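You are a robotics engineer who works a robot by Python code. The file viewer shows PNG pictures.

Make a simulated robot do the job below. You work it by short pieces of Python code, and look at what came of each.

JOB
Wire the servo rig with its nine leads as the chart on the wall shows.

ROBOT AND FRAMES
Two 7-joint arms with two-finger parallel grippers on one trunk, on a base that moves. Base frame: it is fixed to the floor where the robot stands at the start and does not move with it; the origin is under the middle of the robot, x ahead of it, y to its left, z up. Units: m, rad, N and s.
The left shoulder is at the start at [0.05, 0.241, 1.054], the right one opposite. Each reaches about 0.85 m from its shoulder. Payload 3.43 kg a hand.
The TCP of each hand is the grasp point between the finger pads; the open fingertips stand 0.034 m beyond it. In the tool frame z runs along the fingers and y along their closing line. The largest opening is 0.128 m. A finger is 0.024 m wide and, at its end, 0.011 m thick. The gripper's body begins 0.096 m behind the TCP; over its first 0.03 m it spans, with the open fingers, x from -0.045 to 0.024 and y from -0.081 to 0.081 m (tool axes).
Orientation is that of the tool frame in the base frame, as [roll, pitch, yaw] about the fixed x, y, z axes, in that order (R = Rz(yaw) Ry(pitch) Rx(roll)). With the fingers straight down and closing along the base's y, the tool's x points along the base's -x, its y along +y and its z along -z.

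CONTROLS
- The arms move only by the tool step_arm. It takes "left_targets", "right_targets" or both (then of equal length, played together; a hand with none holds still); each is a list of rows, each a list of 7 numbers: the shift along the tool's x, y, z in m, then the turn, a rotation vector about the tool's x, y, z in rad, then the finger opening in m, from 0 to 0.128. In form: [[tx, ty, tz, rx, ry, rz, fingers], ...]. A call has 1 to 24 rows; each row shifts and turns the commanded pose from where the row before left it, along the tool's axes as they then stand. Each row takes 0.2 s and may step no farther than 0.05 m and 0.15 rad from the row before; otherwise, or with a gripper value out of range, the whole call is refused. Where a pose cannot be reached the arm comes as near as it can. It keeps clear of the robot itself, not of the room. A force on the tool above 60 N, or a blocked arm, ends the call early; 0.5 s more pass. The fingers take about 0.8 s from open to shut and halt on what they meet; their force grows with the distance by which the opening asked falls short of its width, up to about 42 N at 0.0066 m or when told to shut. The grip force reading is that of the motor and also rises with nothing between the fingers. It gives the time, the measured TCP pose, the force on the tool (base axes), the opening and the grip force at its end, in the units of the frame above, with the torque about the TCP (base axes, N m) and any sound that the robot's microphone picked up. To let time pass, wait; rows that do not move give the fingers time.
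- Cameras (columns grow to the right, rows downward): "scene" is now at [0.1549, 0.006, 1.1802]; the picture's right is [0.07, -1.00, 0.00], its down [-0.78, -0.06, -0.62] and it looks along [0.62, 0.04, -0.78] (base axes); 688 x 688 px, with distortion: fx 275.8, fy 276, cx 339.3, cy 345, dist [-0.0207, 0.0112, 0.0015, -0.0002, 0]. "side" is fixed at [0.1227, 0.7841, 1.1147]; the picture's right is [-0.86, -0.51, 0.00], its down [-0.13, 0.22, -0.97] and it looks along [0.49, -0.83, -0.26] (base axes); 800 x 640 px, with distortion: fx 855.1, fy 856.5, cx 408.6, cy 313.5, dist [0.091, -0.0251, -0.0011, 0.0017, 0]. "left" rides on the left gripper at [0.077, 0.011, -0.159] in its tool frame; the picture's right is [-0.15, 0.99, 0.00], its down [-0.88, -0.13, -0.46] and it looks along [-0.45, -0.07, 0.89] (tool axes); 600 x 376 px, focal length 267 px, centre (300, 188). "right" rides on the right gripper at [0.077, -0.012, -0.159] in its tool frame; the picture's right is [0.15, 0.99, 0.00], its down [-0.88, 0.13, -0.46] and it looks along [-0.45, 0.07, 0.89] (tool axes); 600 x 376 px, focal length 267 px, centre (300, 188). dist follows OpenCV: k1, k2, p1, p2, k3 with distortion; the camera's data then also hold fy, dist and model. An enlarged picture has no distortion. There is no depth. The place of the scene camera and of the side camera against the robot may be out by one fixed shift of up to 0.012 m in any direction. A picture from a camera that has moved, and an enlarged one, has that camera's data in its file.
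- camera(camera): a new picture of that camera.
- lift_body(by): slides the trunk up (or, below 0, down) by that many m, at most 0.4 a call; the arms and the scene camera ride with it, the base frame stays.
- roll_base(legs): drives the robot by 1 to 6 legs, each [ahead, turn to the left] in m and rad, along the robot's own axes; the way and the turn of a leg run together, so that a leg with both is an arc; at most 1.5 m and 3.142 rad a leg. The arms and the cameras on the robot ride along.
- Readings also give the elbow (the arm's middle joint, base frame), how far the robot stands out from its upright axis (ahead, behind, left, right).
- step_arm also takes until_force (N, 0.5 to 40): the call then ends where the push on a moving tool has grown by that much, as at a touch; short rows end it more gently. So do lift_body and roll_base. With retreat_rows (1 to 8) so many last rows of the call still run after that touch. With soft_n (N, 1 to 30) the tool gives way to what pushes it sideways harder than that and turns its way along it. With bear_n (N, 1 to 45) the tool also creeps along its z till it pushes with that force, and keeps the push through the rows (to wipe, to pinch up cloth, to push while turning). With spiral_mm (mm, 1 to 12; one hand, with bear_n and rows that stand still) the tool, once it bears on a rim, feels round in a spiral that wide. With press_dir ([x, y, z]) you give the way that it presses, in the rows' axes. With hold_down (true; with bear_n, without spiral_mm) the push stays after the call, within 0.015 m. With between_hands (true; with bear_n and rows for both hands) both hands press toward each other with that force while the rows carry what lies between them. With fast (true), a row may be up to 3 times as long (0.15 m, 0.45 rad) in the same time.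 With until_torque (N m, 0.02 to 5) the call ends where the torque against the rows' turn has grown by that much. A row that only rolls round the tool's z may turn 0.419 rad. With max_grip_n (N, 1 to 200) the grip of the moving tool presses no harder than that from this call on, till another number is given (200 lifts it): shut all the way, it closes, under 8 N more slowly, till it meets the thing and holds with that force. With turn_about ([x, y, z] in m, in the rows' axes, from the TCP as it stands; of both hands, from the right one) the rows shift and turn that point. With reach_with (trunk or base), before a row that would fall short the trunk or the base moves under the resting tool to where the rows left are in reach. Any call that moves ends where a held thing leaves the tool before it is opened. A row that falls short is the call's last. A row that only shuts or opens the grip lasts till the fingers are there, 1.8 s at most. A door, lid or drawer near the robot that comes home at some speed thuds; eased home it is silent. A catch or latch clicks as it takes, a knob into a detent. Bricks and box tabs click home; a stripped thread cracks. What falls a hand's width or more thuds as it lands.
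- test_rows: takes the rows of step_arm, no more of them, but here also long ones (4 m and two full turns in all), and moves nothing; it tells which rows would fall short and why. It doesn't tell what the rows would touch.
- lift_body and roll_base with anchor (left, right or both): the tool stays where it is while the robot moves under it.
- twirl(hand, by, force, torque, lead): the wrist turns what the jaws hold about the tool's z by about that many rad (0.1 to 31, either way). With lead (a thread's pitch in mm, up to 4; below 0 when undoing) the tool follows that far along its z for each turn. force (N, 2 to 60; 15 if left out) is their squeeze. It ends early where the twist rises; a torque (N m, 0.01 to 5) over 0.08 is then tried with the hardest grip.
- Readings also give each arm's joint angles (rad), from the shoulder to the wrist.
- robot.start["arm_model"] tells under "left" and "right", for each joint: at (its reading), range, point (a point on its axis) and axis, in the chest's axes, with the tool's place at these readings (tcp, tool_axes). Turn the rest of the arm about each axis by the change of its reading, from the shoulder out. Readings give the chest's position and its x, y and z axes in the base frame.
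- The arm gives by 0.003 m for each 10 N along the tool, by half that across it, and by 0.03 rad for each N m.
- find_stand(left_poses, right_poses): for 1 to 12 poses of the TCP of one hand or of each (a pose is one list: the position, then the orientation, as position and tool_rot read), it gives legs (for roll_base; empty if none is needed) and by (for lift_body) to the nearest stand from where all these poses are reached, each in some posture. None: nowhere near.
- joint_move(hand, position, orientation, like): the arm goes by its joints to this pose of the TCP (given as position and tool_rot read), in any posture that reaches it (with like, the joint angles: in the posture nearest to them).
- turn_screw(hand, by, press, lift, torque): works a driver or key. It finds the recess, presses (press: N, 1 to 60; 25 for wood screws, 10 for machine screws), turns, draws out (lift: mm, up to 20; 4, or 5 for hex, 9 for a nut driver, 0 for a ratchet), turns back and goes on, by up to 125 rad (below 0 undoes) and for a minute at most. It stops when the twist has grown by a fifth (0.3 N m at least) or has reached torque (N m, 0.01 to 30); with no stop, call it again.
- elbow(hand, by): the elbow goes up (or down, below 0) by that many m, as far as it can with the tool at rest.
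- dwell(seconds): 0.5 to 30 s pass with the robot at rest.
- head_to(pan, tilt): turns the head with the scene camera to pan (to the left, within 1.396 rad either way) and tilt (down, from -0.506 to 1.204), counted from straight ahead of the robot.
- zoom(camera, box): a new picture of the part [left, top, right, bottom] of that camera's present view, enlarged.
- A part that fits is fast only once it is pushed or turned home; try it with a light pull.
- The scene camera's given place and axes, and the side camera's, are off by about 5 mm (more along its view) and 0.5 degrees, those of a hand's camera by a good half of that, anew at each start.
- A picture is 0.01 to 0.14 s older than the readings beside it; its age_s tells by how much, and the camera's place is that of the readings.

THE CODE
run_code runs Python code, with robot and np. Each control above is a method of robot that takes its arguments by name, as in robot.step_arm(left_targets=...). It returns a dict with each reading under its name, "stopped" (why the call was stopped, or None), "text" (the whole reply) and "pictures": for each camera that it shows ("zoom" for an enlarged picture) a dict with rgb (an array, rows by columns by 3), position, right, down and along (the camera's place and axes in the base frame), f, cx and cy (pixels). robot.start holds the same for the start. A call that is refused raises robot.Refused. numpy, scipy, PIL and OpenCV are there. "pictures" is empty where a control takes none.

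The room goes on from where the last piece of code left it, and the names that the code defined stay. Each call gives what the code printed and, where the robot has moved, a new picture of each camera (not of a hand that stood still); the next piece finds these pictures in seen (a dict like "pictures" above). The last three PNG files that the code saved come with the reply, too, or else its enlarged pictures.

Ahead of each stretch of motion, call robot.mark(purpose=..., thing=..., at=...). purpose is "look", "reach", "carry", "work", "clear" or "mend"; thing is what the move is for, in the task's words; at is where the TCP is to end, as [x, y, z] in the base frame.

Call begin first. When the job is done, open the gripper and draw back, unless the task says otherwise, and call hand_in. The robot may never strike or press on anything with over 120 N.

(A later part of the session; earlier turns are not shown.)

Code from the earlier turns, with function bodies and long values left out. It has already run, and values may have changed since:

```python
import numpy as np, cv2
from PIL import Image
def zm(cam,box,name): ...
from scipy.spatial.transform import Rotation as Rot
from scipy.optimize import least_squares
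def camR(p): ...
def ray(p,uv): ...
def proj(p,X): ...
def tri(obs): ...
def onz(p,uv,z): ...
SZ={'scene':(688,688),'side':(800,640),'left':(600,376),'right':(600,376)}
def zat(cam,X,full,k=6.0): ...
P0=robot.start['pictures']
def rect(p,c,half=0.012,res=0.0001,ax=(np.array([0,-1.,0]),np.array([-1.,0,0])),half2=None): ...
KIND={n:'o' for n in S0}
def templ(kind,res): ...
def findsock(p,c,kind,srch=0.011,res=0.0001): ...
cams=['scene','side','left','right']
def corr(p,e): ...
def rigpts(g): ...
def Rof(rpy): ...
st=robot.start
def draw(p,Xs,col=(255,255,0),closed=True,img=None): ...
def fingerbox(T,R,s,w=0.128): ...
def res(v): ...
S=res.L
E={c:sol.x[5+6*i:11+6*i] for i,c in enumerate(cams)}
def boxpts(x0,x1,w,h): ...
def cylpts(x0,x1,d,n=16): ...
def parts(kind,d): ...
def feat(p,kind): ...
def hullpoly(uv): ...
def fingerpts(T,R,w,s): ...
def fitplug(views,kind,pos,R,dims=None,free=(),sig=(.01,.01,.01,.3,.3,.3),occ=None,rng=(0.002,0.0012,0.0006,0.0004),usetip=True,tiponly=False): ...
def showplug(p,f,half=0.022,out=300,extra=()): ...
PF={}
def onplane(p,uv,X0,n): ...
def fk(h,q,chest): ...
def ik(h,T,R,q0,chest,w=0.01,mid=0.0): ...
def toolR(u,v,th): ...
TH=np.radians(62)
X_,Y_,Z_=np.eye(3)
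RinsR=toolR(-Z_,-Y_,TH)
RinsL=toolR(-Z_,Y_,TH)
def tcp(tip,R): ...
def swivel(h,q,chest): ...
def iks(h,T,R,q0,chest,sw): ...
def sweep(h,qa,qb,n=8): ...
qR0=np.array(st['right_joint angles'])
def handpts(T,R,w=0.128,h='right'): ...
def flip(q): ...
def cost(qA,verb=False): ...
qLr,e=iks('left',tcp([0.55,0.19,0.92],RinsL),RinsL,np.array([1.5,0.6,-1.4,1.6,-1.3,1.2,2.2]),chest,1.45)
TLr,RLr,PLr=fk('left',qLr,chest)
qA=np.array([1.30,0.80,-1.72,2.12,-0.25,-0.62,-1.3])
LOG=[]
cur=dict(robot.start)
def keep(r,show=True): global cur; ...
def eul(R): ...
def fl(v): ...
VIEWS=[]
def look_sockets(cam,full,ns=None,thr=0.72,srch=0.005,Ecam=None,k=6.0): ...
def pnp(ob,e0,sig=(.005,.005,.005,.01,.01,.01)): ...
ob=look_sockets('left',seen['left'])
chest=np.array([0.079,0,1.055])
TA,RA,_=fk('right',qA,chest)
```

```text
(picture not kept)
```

```python
ob=look_sockets('right',seen['right']); VIEWS.append(('right',dict(LOG[-1]),ob)); print([o[0] for o in ob],pnp(ob,E['right']))
def mount(p,rd,h):
    T=np.array(rd[h+'_position']); R=Rof(rd[h+'_tool_rot']); return R.T@(np.array(p['position'])-T),R.T@camR(p)
MG={}
for h in ('left','right'):
    ms=[mount(P0[h],st,h)]+[mount(v[2][0][1],v[1],h) for v in VIEWS if v[0]==h]
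    print(h,np.array([m[0] for m in ms]),np.array([Rot.from_matrix(m[1]).as_rotvec() for m in ms]))
    MG[h]=(np.array([0.077,0.011 if h=='left' else -0.012,-0.159]),Rot.from_matrix([m[1] for m in ms]).mean().as_matrix())
    es=[E[h]]+[pnp(v[2],E[h])[0] for v in VIEWS if v[0]==h]; print(np.array(es)); 
    e=np.mean(es,0); MG[h+'e']=e
MNT={h:(MG[h][0]+MG[h][1]@MG[h+'e'][:3],MG[h][1]@Rot.from_rotvec(MG[h+'e'][3:]).as_matrix()) for h in('left','right')}
def intool(p,h):
    q=dict(p); q['position']=MNT[h][0]; q['right'],q['down'],q['along']=MNT[h][1].T; return q
FT={}; rows=[]
for h in ('left','right'):
    full=robot.camera(camera=h)['pictures'][h]; ims=[]
    for s in (-1,1):
        p=intool(zat(h,[0,s*0.067,0.028],intool(full,h)),h); FT[h,s]=p; im=p['rgb'].copy()
        draw(p,[(.012,s*.064,-.02),(.012,s*.064,.034),(-.012,s*.064,.034),(-.012,s*.064,-.02)],closed=False,img=im)
        draw(p,[(.012,s*.075,-.0),(.012,s*.075,.034),(.012,s*.064,.034)],closed=False,img=im)
        ims.append(im)
    rows.append(np.hstack(ims))
Image.fromarray(np.vstack(rows)).save('a.png')
```

```text
['shoulder', 'elbow', 'wrist', 'roll', 'claw', '4', '5'] (array([ 0.0028, -0.0014,  0.003 , -0.    , -0.0028, -0.0074]), 0.046539885937647796, array([0.0003, 0.0002, 0.0002, 0.0007, 0.0009, 0.0005]))
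left [[ 0.0801  0.0116 -0.1579]
 [ 0.0774  0.0113 -0.1587]
 [ 0.0782  0.0119 -0.1559]] [[-0.3481 -0.4051  1.6823]
 [-0.3504 -0.4047  1.6829]
 [-0.3503 -0.4058  1.6846]]
[[-0.0005  0.0028 -0.0021  0.0009 -0.0027  0.0035]
 [-0.0007  0.0019 -0.0011  0.0025 -0.0039  0.0026]
 [-0.0011  0.004  -0.0019  0.0013 -0.0041  0.0053]]
right [[ 0.0764 -0.012  -0.1587]
 [ 0.0769 -0.0098 -0.1587]
 [ 0.0778 -0.0128 -0.1596]] [[-0.3904 -0.3355  1.3936]
 [-0.3894 -0.3352  1.3951]
 [-0.3902 -0.3341  1.3948]]
[[ 0.001  -0.0012  0.0018  0.0019 -0.0009 -0.0077]
 [ 0.0001 -0.0022  0.0014  0.0011 -0.0002 -0.009 ]
 [ 0.0028 -0.0014  0.003  -0.     -0.0028 -0.0074]]
at 10 s; pictures: a.png
```

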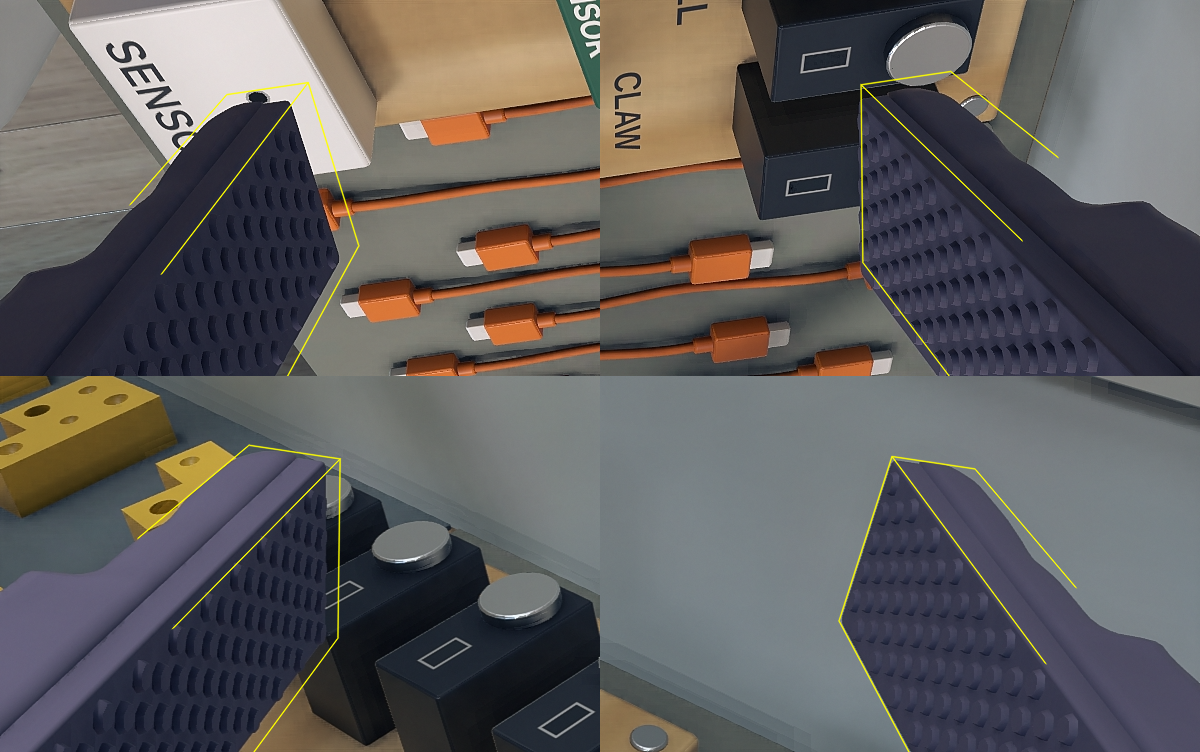

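```python
FC={('left',-1):[(291,100),(340,261)],('left',1):[(262,95),(263,281)],('right',-1):[(326,84),(326,266)],('right',1):[(293,82),(240,246)]}
MNT0=dict(MNT)
def rs(v):
    r=[]
    for i,h in enumerate(('left','right')):
        e=v[6*i:6*i+6]
        for s in(-1,1):
            p=corr(FT[h,s],e); r+=list((proj(p,[(v[13],s*(.064+v[12]),v[14]),(-v[13],s*(.064+v[12]),v[14])])-FC[h,s]).ravel()/1.5)
        r+=list(e/[.0012,.0012,.0012,.002,.002,.002])
    return np.r_[r,(v[12]-.0007)/.001,(v[13]-.012)/.0005,(v[14]-.034)/.0005]
so=least_squares(rs,np.r_[np.zeros(12),.0007,.012,.034],x_scale=.001); print(so.x,so.fun.round(1))
for i,h in enumerate(('left','right')):
    e=so.x[6*i:6*i+6]; MNT[h]=(MNT0[h][0]+MNT0[h][1]@e[:3],MNT0[h][1]@Rot.from_rotvec(e[3:]).as_matrix()); print(h,MNT[h][0])

from scipy.spatial.transform import Slerp
CMD={'left':[tcp([0.55,0.19,0.92],RinsL),RinsL.copy(),0.128],'right':[TA.copy(),RA.copy(),0.128]}
def ease(n):
    t=np.arange(1,n+1)/n
    if n<=3: return t
    a=min(0.3,2.0/n); v=1/(1-a)
    return np.where(t<a,v*t*t/(2*a),np.where(t>1-a,1-v*(1-t)**2/(2*a),v*(t-a/2)))
def curve(h,pts,R1=None,w=None,rot=(0,1),wr=(0,1),Rs=None):
    """Bezier path from the commanded pose through control points; returns pose(s)"""
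    T0,R0,w0=CMD[h]; P=np.array([T0]+[np.array(p,float) for p in pts]); R1=R0 if R1 is None else R1; w=w0 if w is None else w
    rv=Rot.from_matrix(R0.T@R1).as_rotvec()
    def f(s):
        Q=P.copy()
        while len(Q)>1: Q=Q[:-1]*(1-s)+Q[1:]*s
        a=np.clip((s-rot[0])/(rot[1]-rot[0]),0,1); b=np.clip((s-wr[0])/(wr[1]-wr[0]),0,1)
        R=R0@Rot.from_rotvec(rv*a).as_matrix() if Rs is None else Rs(s)
        return Q[0],R,w0+(w-w0)*b
    return f
def torows(h,poses):
    T,R,_=CMD[h]; rows=[]
    for T2,R2,w in poses:
        rows.append([float(a) for a in np.r_[R.T@(T2-T),Rot.from_matrix(R.T@R2).as_rotvec(),np.clip(w,0,.128)]]); T,R=T2,R2
    return rows
def plan(fs,n=None,vmax=0.04,wmax=0.14,hold=0):
    for m in ([n] if n else range(2,49)):
        ps={h:[f(s) for s in ease(m)] for h,f in fs.items()}; rows={h:torows(h,p) for h,p in ps.items()}
        if n or all(max(np.linalg.norm(r[:3]) for r in R)<=vmax and max(np.linalg.norm(r[3:6]) for r in R)<=wmax for R in rows.values()): break
    for h in rows:
        for i in range(hold): rows[h].append([0.]*6+[rows[h][-1][6]]); ps[h].append(ps[h][-1])
    return ps,rows
def brief(r):
    s='t %.1f stopped=%s'%(r['t'],r['stopped'])
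    for h in('left','right'):
        s+='\n %s pos %s (cmd err %s mm) F %s Tq %s w %.4f g %.1f q %s'%(h,r[h+'_position'],((np.array(r[h+'_position'])-CMD[h][0])*1000).round(1),r[h+'_force'],r[h+'_wrist_torque'],r[h+'_grip_width'],r[h+'_grasp_force'],np.round(r[h+'_joint angles'],2).tolist())
    known=('t:','left_position','left_tool','left_force:','left_wrist','left_grip','left_grasp','left_joint','left_elbow','right_position','right_tool','right_force:','right_wrist','right_grip','right_grasp','right_joint','right_elbow','trunk travel','robot x','stands out','chest ','head pan')
    ex=[l for l in r['text'].split('\n') if l.strip() and not l.startswith(known)]
    print(s+('\n  ! '+' | '.join(ex) if ex else ''))
def test(fs,**k):
    ps,rows=plan(fs,**k); r=robot.test_rows(**{h+'_targets':rows[h][:24] for h in rows}); print(len(list(rows.values())[0]),'rows:',r['text'][:700]); return r
def go(fs,n=None,vmax=0.04,wmax=0.14,hold=0,quiet=False,**kw):
    ps,rows=plan(fs,n,vmax,wmax,hold); m=len(list(rows.values())[0]); k=int(np.ceil(m/24)); sz=int(np.ceil(m/k))
    for i in range(0,m,sz):
        r=keep(robot.step_arm(**{h+'_targets':rows[h][i:i+sz] for h in rows},**kw),False)
        for h in rows: CMD[h]=list(ps[h][min(m,i+sz)-1])
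        if r['stopped']: break
    if not quiet: brief(r)
    return r
ZT=0.7407
def graspR(f,clear=0.0017,lift=0.0008,th=TH,back=0.0):
    u=f['R'][:,0].copy(); u[2]=0; u/=np.linalg.norm(u); R=toolR(u,Z_,th)
    c=f['pos']-u*(clear+0.024*np.cos(th)+back); c[2]=ZT+lift
    return c-R@[-0.012,0,0.034],R
Tg,Rg=graspR(PF['o3']); Tpre=Tg+[-0.012,0,0.022]; print(Tg,Tpre)
fs={'right':curve('right',[Tpre+[-0.01,0,0.05],Tpre],Rg,0.021,wr=(0,0.7))}
test(fs)
```

```text
[ 0.0011 -0.0018  0.0006  0.0011  0.0004 -0.0002  0.0006 -0.0002 -0.0006 -0.0001  0.0003  0.0021  0.001   0.0122  0.0338] [-1.  -1.5  1.2  1.3 -0.2  2.   0.3 -2.   0.9 -1.5  0.5  0.6  0.2 -0.1  0.4 -0.  -0.4 -0.7  0.1 -0.3 -0.1  1.1  0.5 -0.1 -0.5 -0.1  0.1  1.   0.3  0.3 -0.3]
left [ 0.0764  0.0112 -0.1605]
right [ 0.0782 -0.0102 -0.1569]
[ 0.6699 -0.0537  0.7681] [ 0.6579 -0.0537  0.7901]
8 rows: every row is in reach
at 10 s; pictures: scene, side
```

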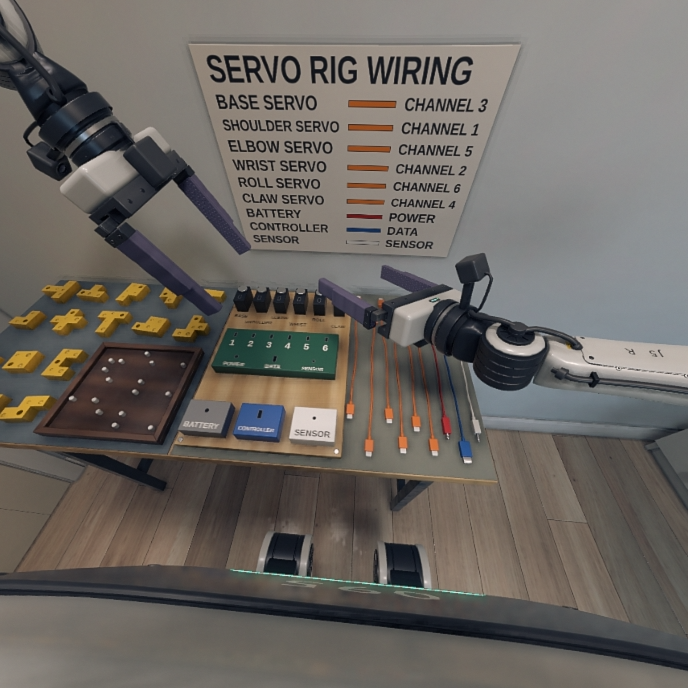

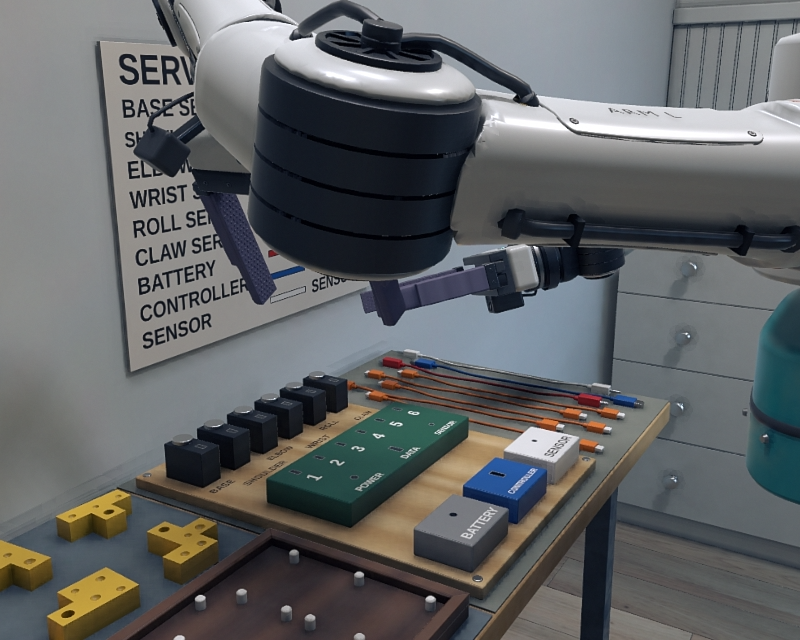

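```python
robot.mark(purpose='reach',thing='first orange lead, far plug',at=fl(Tpre))
r=go(fs,n=9)
def locate(h,ns=None,srch=0.005,thr=0.72,full=None):
    """camera pose from the sockets; gives the camera correction and the tool pose in the rig's frame"""
    full=robot.camera(camera=h)['pictures'][h] if full is None else full
    T,R=CMD[h][:2]; Rc=R@MNT[h][1]; pc=T+R@MNT[h][0]; R0=camR(full)
    e0=MG[h+'e'].copy()
    ob=look_sockets(h,full,ns,thr,srch,e0)
    if len(ob)>=1:
        e,q,sd=pnp(ob,e0,sig=(.0015,.0015,.0015,.002,.002,.002))
    else: e,q,sd=e0,9,None
    c=corr(full,e); Rt=camR(c)@MNT[h][1].T; Tt=c['position']-Rt@MNT[h][0]
    VIEWS.append((h,dict(LOG[-1]),ob))
    print(h,'sockets',[o[0] for o in ob],'res %.2f'%q,'tool-cmd mm',((Tt-T)*1000).round(1),'rot mrad',(Rot.from_matrix(Rt@R.T).as_rotvec()*1000).round(1))
    return full,e,Tt,Rt
full,e,Tt,Rt=locate('right')
p=corr(zat('right',PF['o3']['pos'],corr(full,e)),e); w=cur['right_grip_width']
occ=[fingerpts(Tt,Rt,w,s) for s in(-1,1)]
f=fitplug([p],'o',PF['o3']['pos'],PF['o3']['R'],occ=[occ],sig=(.003,.003,.0005,.01,.01,.1)); print(f,PF['o3']['pos'])
Image.fromarray(showplug(p,f,0.024,600,occ)).save('a.png')
```

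```text
t 12.6 stopped=None
 left pos [0.5507, 0.2063, 0.9506] (cmd err [0.7 0.3 0.6] mm) F [-0.4, 0.6, -0.5] Tq [0.03, 0.01, -0.01] w 0.1281 g 0.2 q [1.7, 0.98, -1.41, 1.66, -1.11, 1.5, 2.31]
 right pos [0.6586, -0.0542, 0.7896] (cmd err [ 0.7 -0.5 -0.5] mm) F [-0.3, -0.5, 0.5] Tq [0.03, -0.02, 0.02] w 0.0211 g 0.0 q [1.3, 0.42, -1.77, 1.85, 0.13, -1.37, -1.43]
  ! right joints allow a turn about the tool's z of: [4.014, -2.269]
right sockets ['wrist', 'roll', 'claw'] res 0.05 tool-cmd mm [ 0.2 -0.3 -0.4] rot mrad [ 2.   1.1 -1.1]
{'pos': array([ 0.7069, -0.052 ,  0.7446]), 'R': array([[ 0.9992, -0.0384,  0.0091],
       [ 0.0385,  0.9993, -0.0033],
       [-0.009 ,  0.0037,  1.    ]]), 'd': array([0.0177, 0.0127, 0.0076, 0.0072, 0.0084, 0.0037]), 'q': (90, 0.05369699412324063), 'kind': 'o'} [ 0.7073 -0.0523  0.7444]
at 13 s; pictures: scene, right, side, a.png
```

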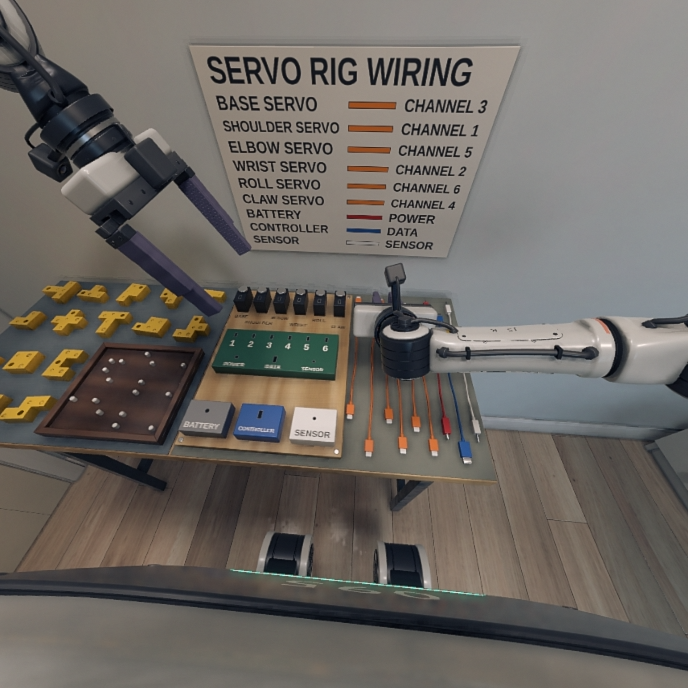

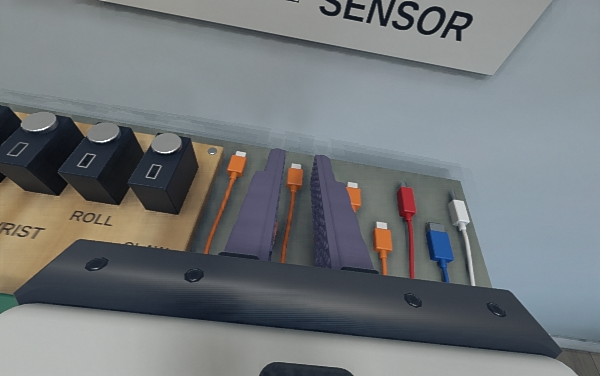

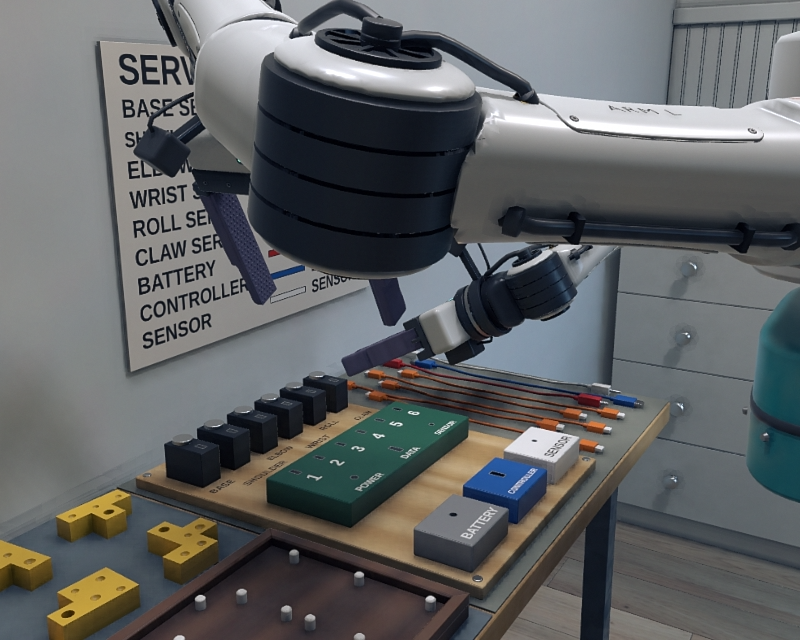

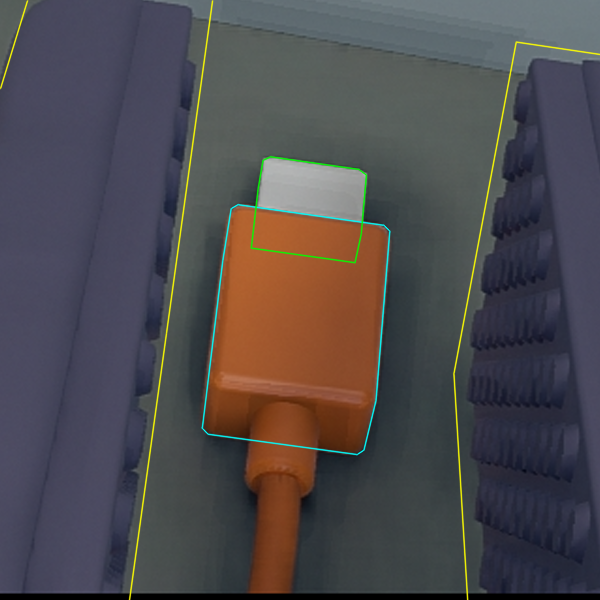

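```python
PF['o3']['pos']=(PF['o3']['pos']+f['pos'])/2
Tg,Rg=graspR(PF['o3'],lift=0.0)
def line(h,pts,ns,R=None,w=None):
    T,R0,w0=CMD[h]; ps=[]
    for P,n in zip(pts,ns):
        for s in np.arange(1,n+1)/n: ps.append((T+(np.array(P)-T)*s,R0 if R is None else R,w0 if w is None else w))
        T=np.array(P)
    return ps
def run(pd,quiet=False,**kw):
    rows={h:torows(h,p) for h,p in pd.items()}
    r=keep(robot.step_arm(**{h+'_targets':rows[h] for h in rows},**kw),False)
    for h in pd: CMD[h]=list(pd[h][-1])
    if not quiet: brief(r)
    return r
robot.mark(purpose='reach',thing='first orange lead, far plug',at=fl(Tg))
r=run({'right':line('right',[Tg+[0,0,.009],Tg+[0,0,.0025],Tg+[0,0,-.0025]],[4,2,9])},until_force=2.5)
full,e,Tt,Rt=locate('right'); print('corner z',(Tt+Rt@[-.012,0,.034])[2])
```

```text
t 16.2 stopped=stopped in row 15 (right hand): the force on the tool changed by as much as was asked; the commanded pose now lies on the row's line, as far along as the tool got
 left pos [0.5507, 0.2063, 0.9507] (cmd err [0.7 0.3 0.7] mm) F [0.6, 0.2, 0.8] Tq [0.02, -0.02, -0.01] w 0.1281 g 0.1 q [1.7, 0.98, -1.41, 1.66, -1.11, 1.5, 2.31]
 right pos [0.6707, -0.0544, 0.7657] (cmd err [ 1.  -0.9  0.9] mm) F [0.4, -0.9, 0.0] Tq [-0.05, -0.01, -0.03] w 0.0211 g 0.1 q [1.26, 0.4, -1.78, 1.77, 0.09, -1.31, -1.41]
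  ! right joints allow a turn about the tool's z of: [4.014, -2.269] | stopped in row 15 (right hand): the force on the tool changed by as much as was asked; the commanded pose now lies on the row's line, as far along as the tool got
right sockets ['roll', 'claw'] res 0.01 tool-cmd mm [ 0.4 -0.7  1.6] rot mrad [ 1.9 -0.3  0.1]
corner z 0.7398028746854733
at 16 s; pictures: scene, right, side, 219_zoom.png, 220_zoom.png
```

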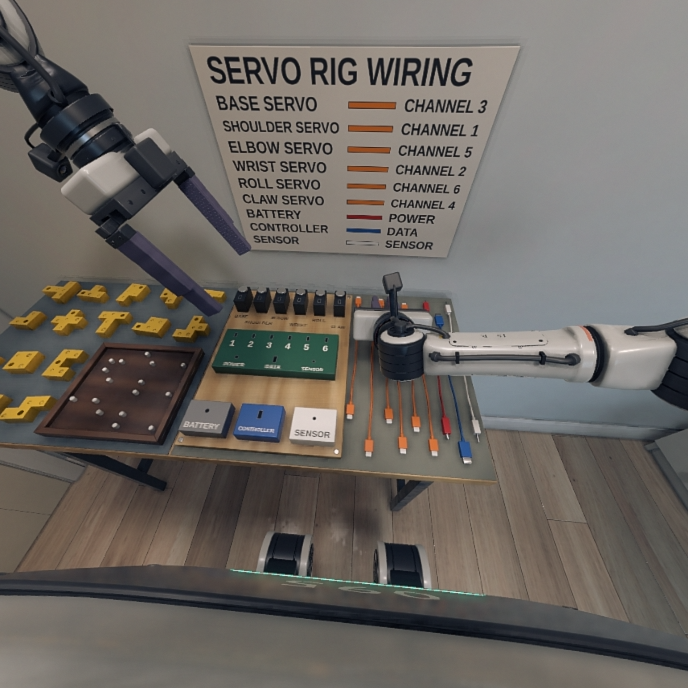

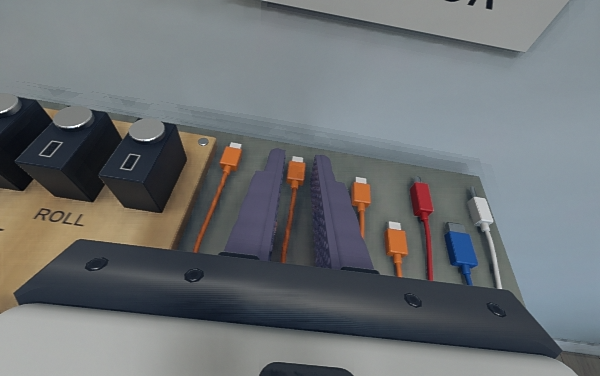

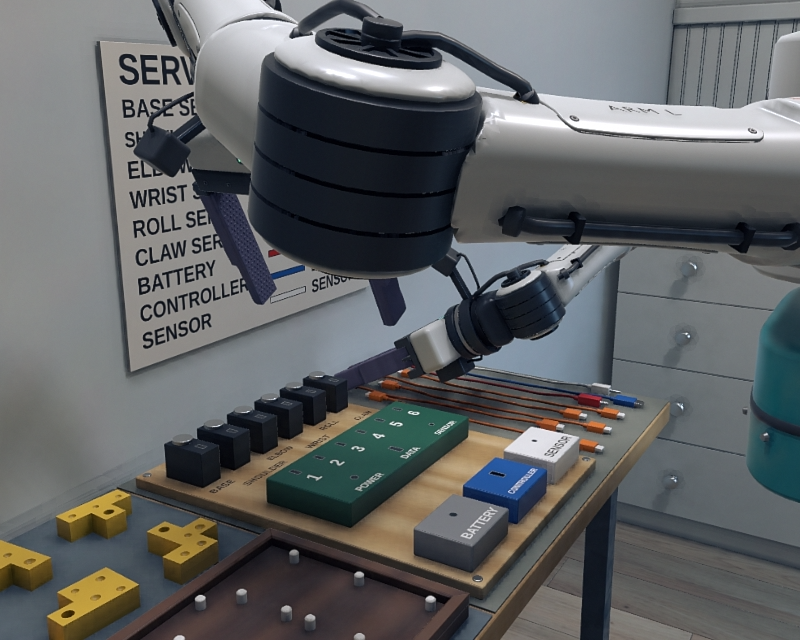

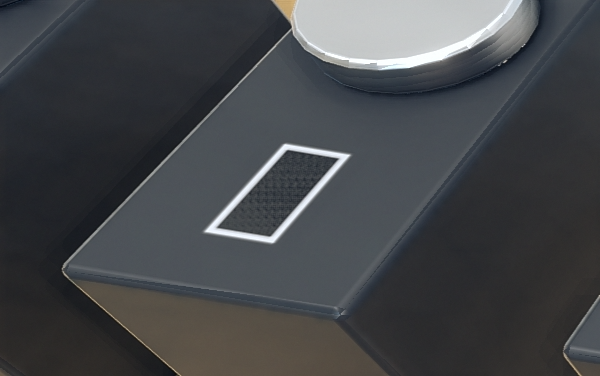

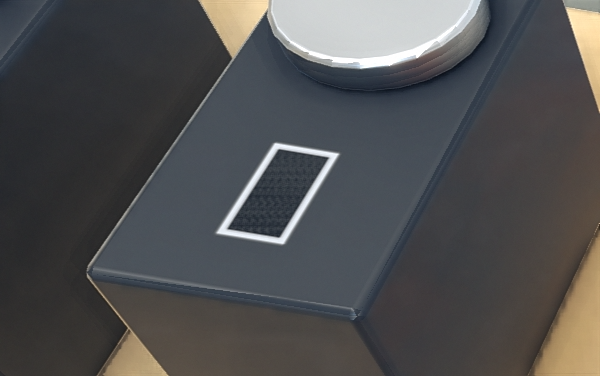

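```python
CMD['right'][0]=Tg+[0,0,-0.0012]
robot.mark(purpose='reach',thing='first orange lead, far plug',at=fl(Tg))
T=CMD['right'][0]+[0,0,0.0005]
r=run({'right':[(T,Rg,0.021),(T,Rg,0.0),(T,Rg,0.0)]})
HELD={}
def inhand(h,kind,pos,R,sig=(.002,.002,.002,.1,.05,.05),full=None,rng=(0.002,0.0012,0.0006,0.0004)):
    """plug pose in the tool frame, from the hand camera"""
    full=robot.camera(camera=h)['pictures'][h] if full is None else full
    p=intool(zat(h,pos-R[:,0]*0.004,intool(full,h)),h); w=cur[h+'_grip_width']
    occ=[fingerpts(np.zeros(3),np.eye(3),w+0.0012,s) for s in(-1,1)]
    f=fitplug([p],kind,pos,R,occ=[occ],sig=sig,rng=rng,usetip=kind=='o')
    return f,p,occ
full,e,Tt,Rt=locate('right')
pos=Rt.T@(PF['o3']['pos']-Tt); Rp=Rt.T@PF['o3']['R']; print(pos,Rp)
f,p,occ=inhand('right','o',pos,Rp,sig=(.002,.002,.0005,.03,.03,.03),full=full); print(f)
Image.fromarray(np.hstack([showplug(p,f,0.024,600,occ),cv2.resize(p['rgb'],(957,600))])).save('a.png')
```

```text
t 17.3 stopped=None
 left pos [0.5507, 0.2063, 0.9508] (cmd err [0.7 0.3 0.8] mm) F [0.1, -0.2, -0.6] Tq [0.0, 0.0, -0.01] w 0.1281 g 0.1 q [1.7, 0.98, -1.41, 1.66, -1.11, 1.5, 2.31]
 right pos [0.6706, -0.0543, 0.7659] (cmd err [ 0.9 -0.8 -0.7] mm) F [-0.6, 0.1, 0.7] Tq [0.0, -0.05, -0.04] w 0.0118 g 42.2 q [1.26, 0.4, -1.78, 1.77, 0.09, -1.31, -1.41]
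  ! left_mean force: [-0.16, -0.26, -0.48] | right_mean force: [0.03, 0.43, 0.12] | right joints allow a turn about the tool's z of: [4.014, -2.269]
right sockets ['roll', 'claw'] res 0.01 tool-cmd mm [ 0.4 -0.6 -0.1] rot mrad [ 2.4 -0.5  0.3]
[-0.0021 -0.0006  0.043 ] [[ 0.465  -0.0086  0.8853]
 [ 0.0003 -1.     -0.0099]
 [ 0.8853  0.0048 -0.465 ]]
{'pos': array([-0.0021, -0.0001,  0.0429]), 'R': array([[ 0.4593, -0.009 ,  0.8883],
       [ 0.0034, -0.9999, -0.0119],
       [ 0.8883,  0.0085, -0.4592]]), 'd': array([0.0177, 0.0127, 0.0076, 0.0072, 0.0084, 0.0037]), 'q': (32, 0.027825039443529865), 'kind': 'o'}
at 17 s; pictures: scene, right, side, a.png
```

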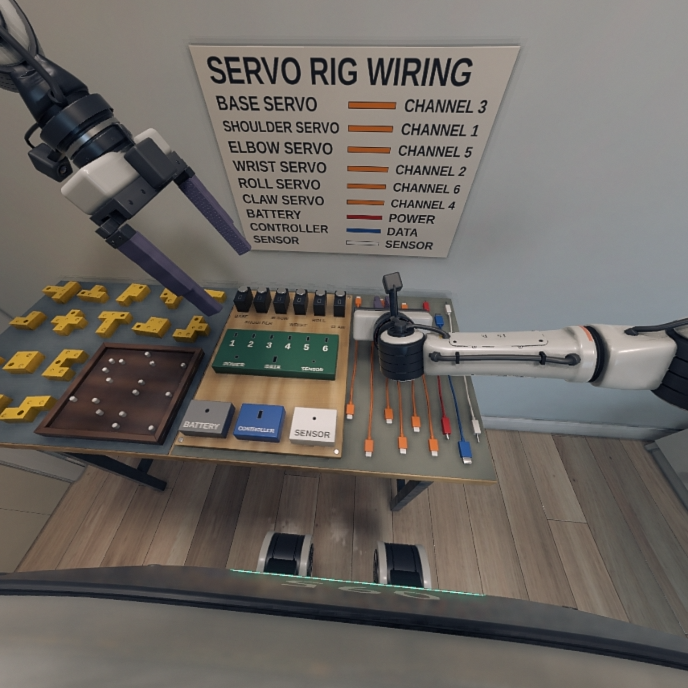

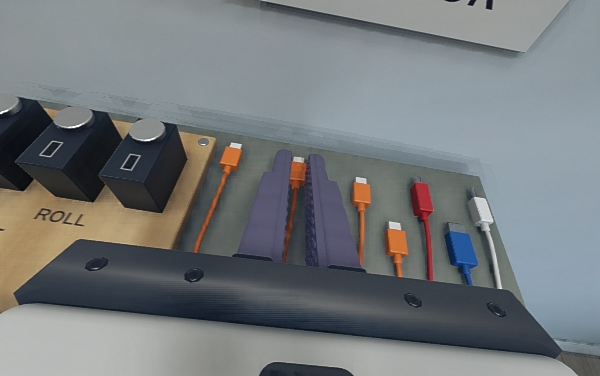

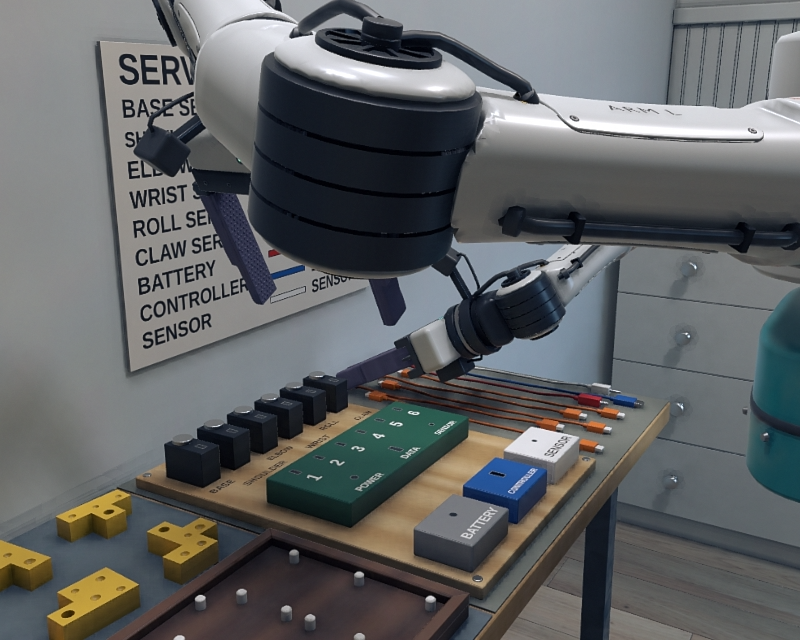

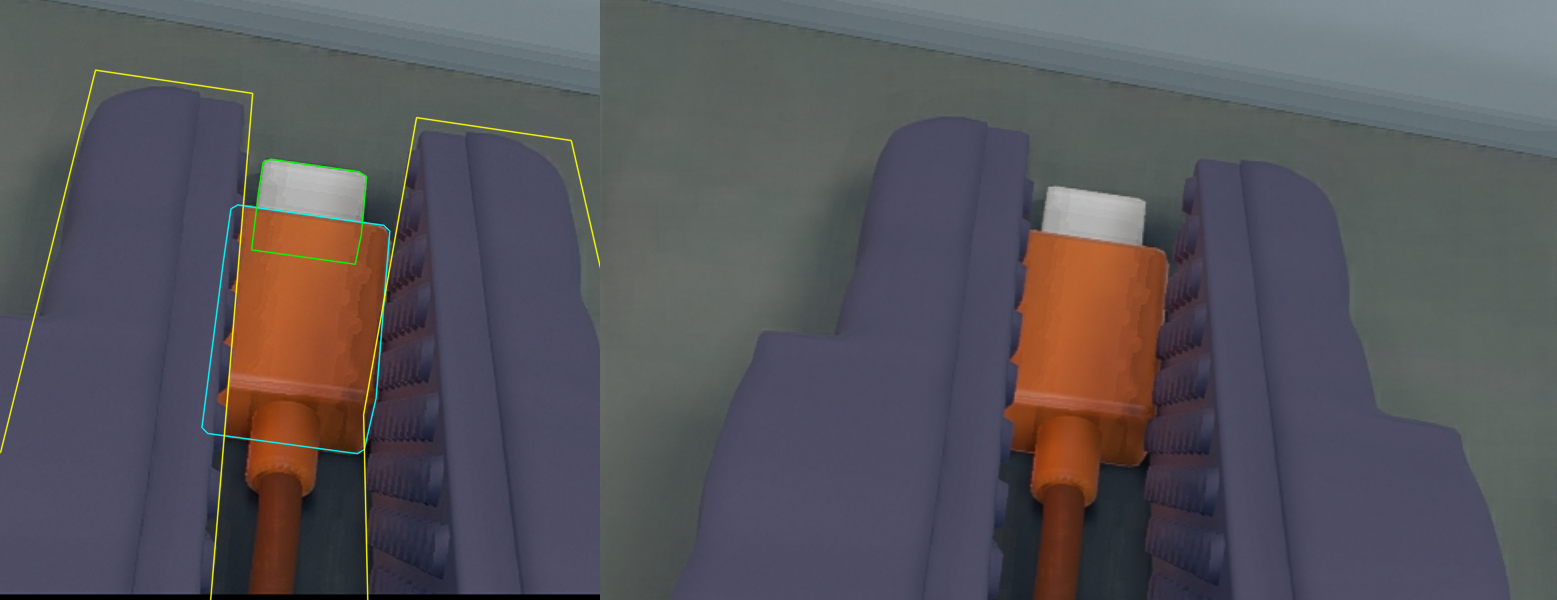

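```python
HELD['right']=f
Th=np.array([0.54,-0.11,1.03])
T0=CMD['right'][0]
fs={'right':curve('right',[T0+[-0.005,0,0.10],[0.55,T0[1],0.99],Th],RinsR,0.0,rot=(0.12,1))}
r=test(fs)
print(r['text'])
```

```text
20 rows: every row is in reach
every row is in reach
at 17 s; pictures: scene, side
```

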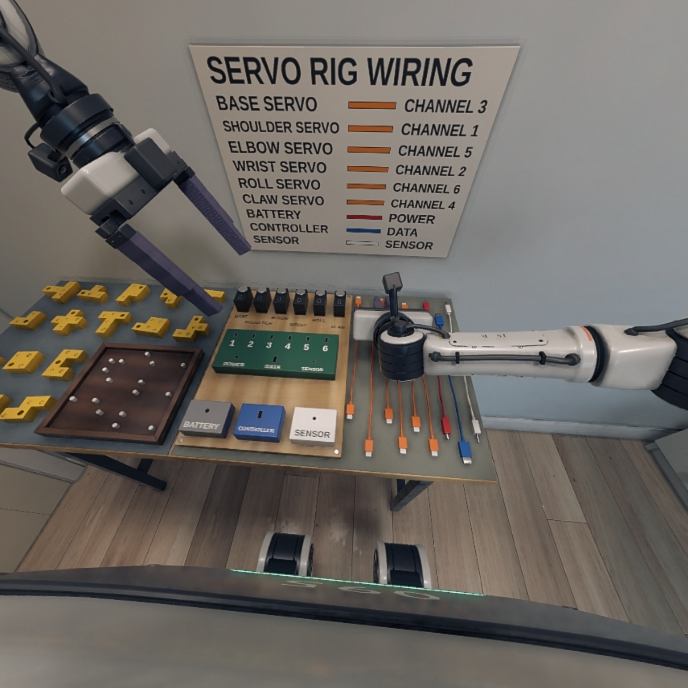

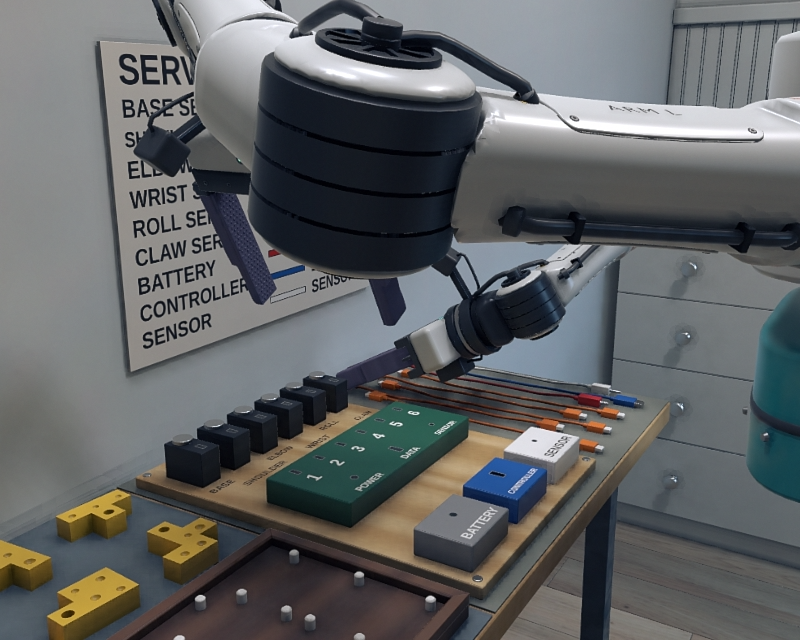

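```python
fs['left']=curve('left',[tcp([0.54,0.10,0.93],RinsL)],RinsL,0.036)
robot.mark(purpose='carry',thing='first orange lead',at=fl(Th))
r=go(fs,n=22,hold=2)
```

```text
t 22.8 stopped=None
 left pos [0.54, 0.1155, 0.9588] (cmd err [ 0.  -0.5 -1.2] mm) F [0.4, -0.1, -0.7] Tq [-0.01, -0.02, -0.02] w 0.0362 g 0.1 q [1.72, 0.8, -1.41, 1.72, -1.15, 1.42, 2.53]
 right pos [0.5399, -0.1111, 1.0306] (cmd err [-0.1 -1.1  0.6] mm) F [0.3, 0.2, -0.1] Tq [-0.02, 0.02, -0.02] w 0.0118 g 41.6 q [1.56, 0.63, -0.94, 1.61, 1.86, -1.78, -0.48]
  ! left_mean force: [-0.12, 0.1, -0.03] | right_mean force: [0.15, 0.08, -0.02] | left joints allow a turn about the tool's z of: [5.585, -0.524] | right joints allow a turn about the tool's z of: [3.665, -2.443]
at 23 s; pictures: scene, right, left, side
```

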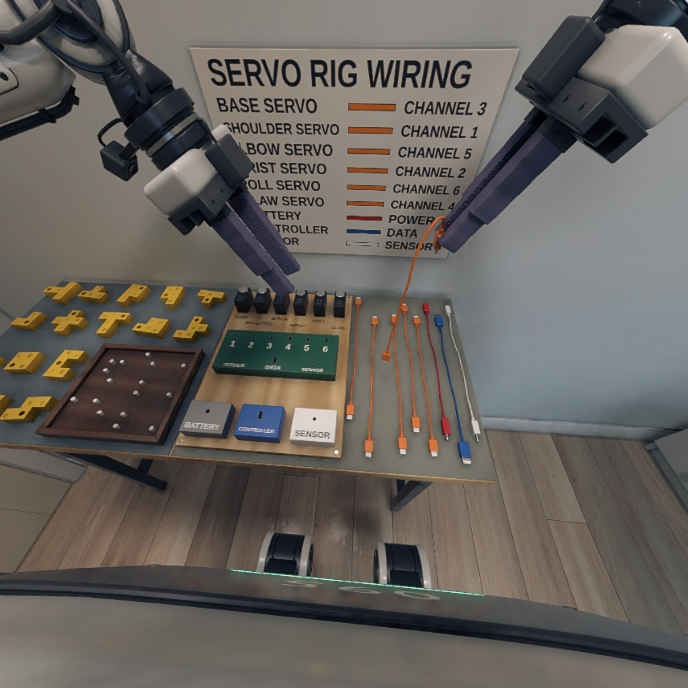

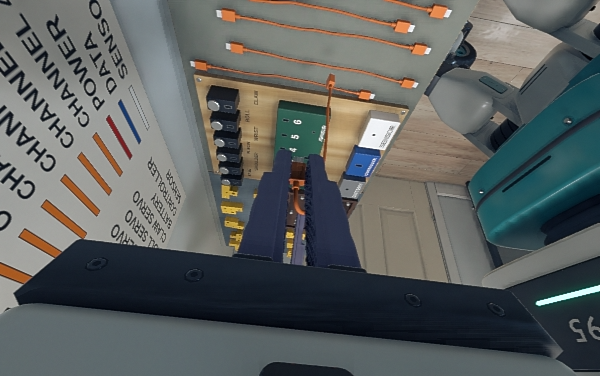

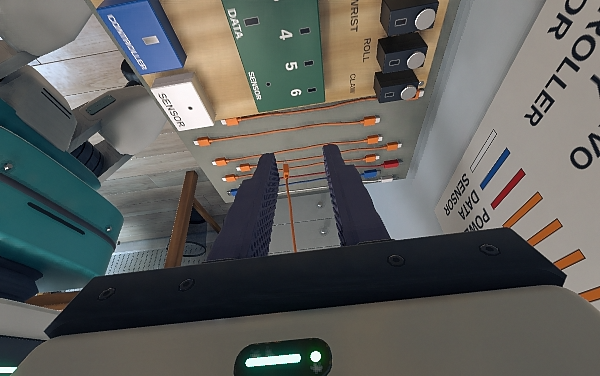

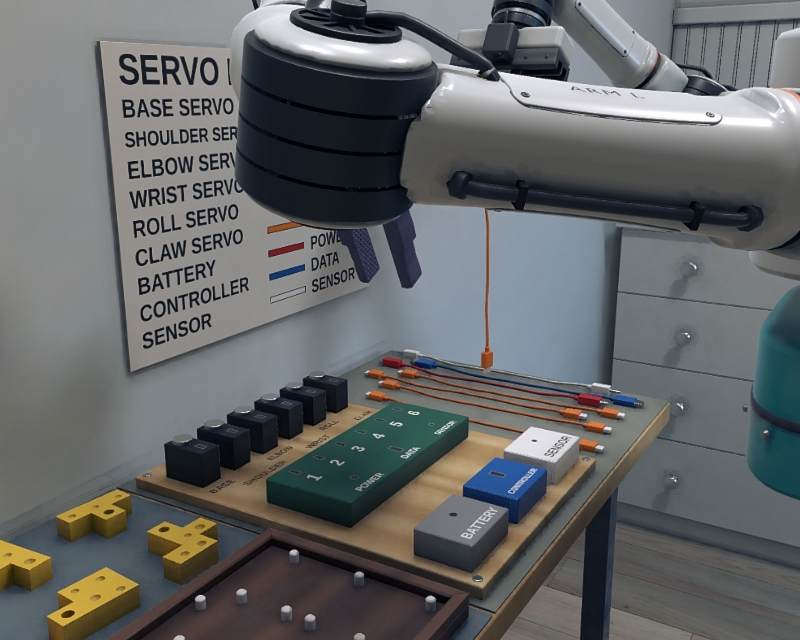

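```python
def locscene():
    full=robot.camera(camera='scene')['pictures']['scene']
    ob=look_sockets('scene',full,['base','claw','1','3','6','batt','ctl','sen','sensor','power'])
    e=pnp(ob,E['scene'],sig=(.0015,.0015,.0015,.002,.002,.002))[0] if ob else E['scene']
    return full,e
fsn,es=locscene(); fsi=robot.camera(camera='side')['pictures']['side']
fL,eL,TtL,RtL=locate('left'); fR,eR,TtR,RtR=locate('right')
X,err=tri([(corr(fsn,es),(386,357)),(corr(fsi,E['side']),(487,360)),(corr(fL,eL),(286,171)),(corr(fR,eR),(331,80))]); print(X,err)
vs=[corr(zat('scene',X,corr(fsn,es)),es),corr(zat('side',X,corr(fsi,E['side'])),E['side']),corr(zat('left',X,corr(fL,eL)),eL),corr(zat('right',X,corr(fR,eR)),eR)]
RH=np.c_[-Z_,np.cross(Y_,-Z_),Y_]
best=None
for a in (-0.6,-0.3,0,0.3,0.6):
    f=fitplug(vs,'o',X-[0,0,0.009],Rot.from_euler('z',a).as_matrix()@RH,rng=(.003,.002,.0012,.0006,.0004)); print(a,f['pos'],f['R'][:,0],f['R'][:,2],f['q'])
    if best is None or f['q'][1]<best['q'][1]: best=f
fr,p,occ=inhand('right','o',HELD['right']['pos'],HELD['right']['R'],sig=(.0005,.001,.0002,.01,.1,.03),full=fR); print(fr)
Image.fromarray(np.hstack([showplug(p,best) for p in vs]+[showplug(p,HELD['right'])])).save('a.png')
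```

```text
left sockets ['wrist', 'roll', 'claw', '4', '5', '6', 'data', 'sensor', 'ctl', 'sen'] res 0.05 tool-cmd mm [-0.1 -1.3 -0.4] rot mrad [ 3.8  2.6 -2.6]
right sockets ['base', 'shoulder', 'elbow', 'wrist', 'roll', 'claw', '4', '5', '6', 'sensor', 'batt', 'ctl', 'sen'] res 0.05 tool-cmd mm [-0.5 -0.3  0.7] rot mrad [-3.1  0.8  0.9]
[ 0.505  -0.0512  0.81  ] [np.float64(0.0011684134902134175), np.float64(0.0005041771065828704), np.float64(0.0006851897295561222), np.float64(0.00081490980627874)]
-0.6 [ 0.5083 -0.0506  0.7994] [-0.0133  0.0358 -0.9993] [0.5208 0.8533 0.0236] (172, 0.07473684397305565)
-0.3 [ 0.5083 -0.0506  0.7995] [-0.0148  0.0401 -0.9991] [0.5209 0.8532 0.0265] (171, 0.0689761838514904)
0 [ 0.5084 -0.0507  0.7994] [-0.0121  0.0302 -0.9995] [0.5186 0.8548 0.0195] (172, 0.06707894265869854)
0.3 [ 0.5085 -0.0526  0.7979] [-0.0232  0.0127 -0.9996] [0.2011 0.9795 0.0078] (173, 0.08518834182793113)
0.6 [ 0.5077 -0.0495  0.7994] [-0.1976  0.4098 -0.8905] [-0.4026  0.7943  0.4549] (164, 0.1303193009727642)
{'pos': array([-0.0021, -0.0001,  0.0429]), 'R': array([[ 0.4865, -0.0141,  0.8736],
       [-0.0105, -0.9999, -0.0103],
       [ 0.8736, -0.0041, -0.4866]]), 'd': array([0.0177, 0.0127, 0.0076, 0.0072, 0.0084, 0.0037]), 'q': (34, 0.0342458522981611), 'kind': 'o'}
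at 25 s; pictures: a.png
```

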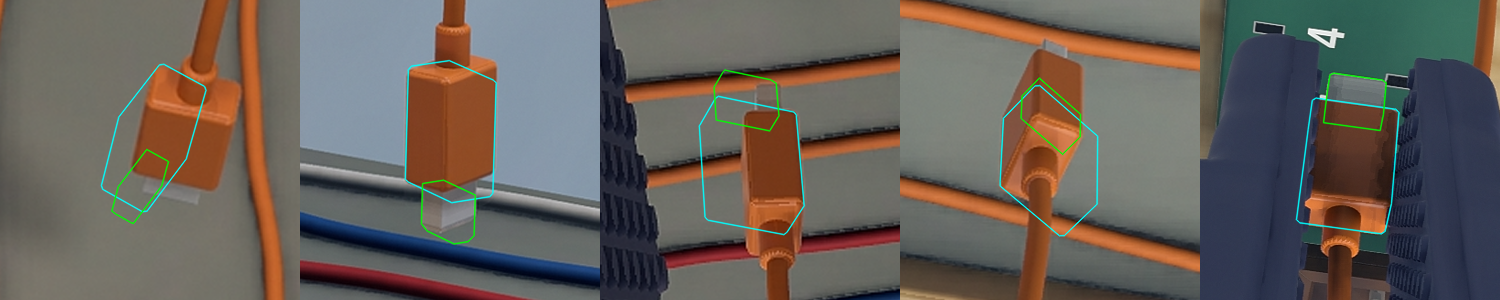

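```python
def bestfit(vs,kind,X,angles,occ=None):
    best=None
    for a in angles:
        f=fitplug(vs,kind,X,Rot.from_euler('z',a).as_matrix()@RH,rng=(.003,.002,.0012,.0006,.0004),sig=(.01,.01,.01,.5,.1,.1),occ=occ,usetip=kind=='o')
        f['score']=f['q'][0]/(f['q'][1]+0.03)
        if best is None or f['score']>best['score']: best=f
    return best
def twist(f): v=f['R'][:,2]; return np.degrees(np.arctan2(v[1],v[0]))
b1=bestfit(vs,'o',X-[0,0,.009],(-1.6,-1.2,1.2)); print(b1['pos'],b1['R'][:,0],twist(b1),b1['q'])
vs2=[corr(zat('scene',X,corr(fsn,es)),es),corr(zat('side',X,corr(fsi,E['side'])),E['side']),corr(zat('left',X,corr(fL,eL)),eL),corr(zat('right',X,corr(fR,eR)),eR)]
print([np.abs(np.array(a['position'])-b['position']).max() for a,b in zip(vs,vs2)])
b2=bestfit(vs2,'o',X-[0,0,.009],(-1.6,-1.2,1.2)); print(b2['pos'],b2['R'][:,0],twist(b2),b2['q'])
Image.fromarray(np.vstack([np.hstack([showplug(p,b1) for p in vs]),np.hstack([showplug(p,b2) for p in vs2])])).save('a.png')
Image.fromarray(zat('scene',[0.53,-0.075,0.99],corr(fsn,es),5)['rgb']).save('b.png')
```

```text
[ 0.5107 -0.0557  0.799 ] [-0.0055 -0.002  -1.    ] 168.84436640166166 (322, 0.07391265295193056)
[np.float64(0.0), np.float64(0.0), np.float64(0.0), np.float64(0.0)]
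[ 0.5107 -0.0557  0.799 ] [-0.0055 -0.0017 -1.    ] 168.82493120489778 (321, 0.07052529127998804)
at 25 s; pictures: a.png, b.png
```

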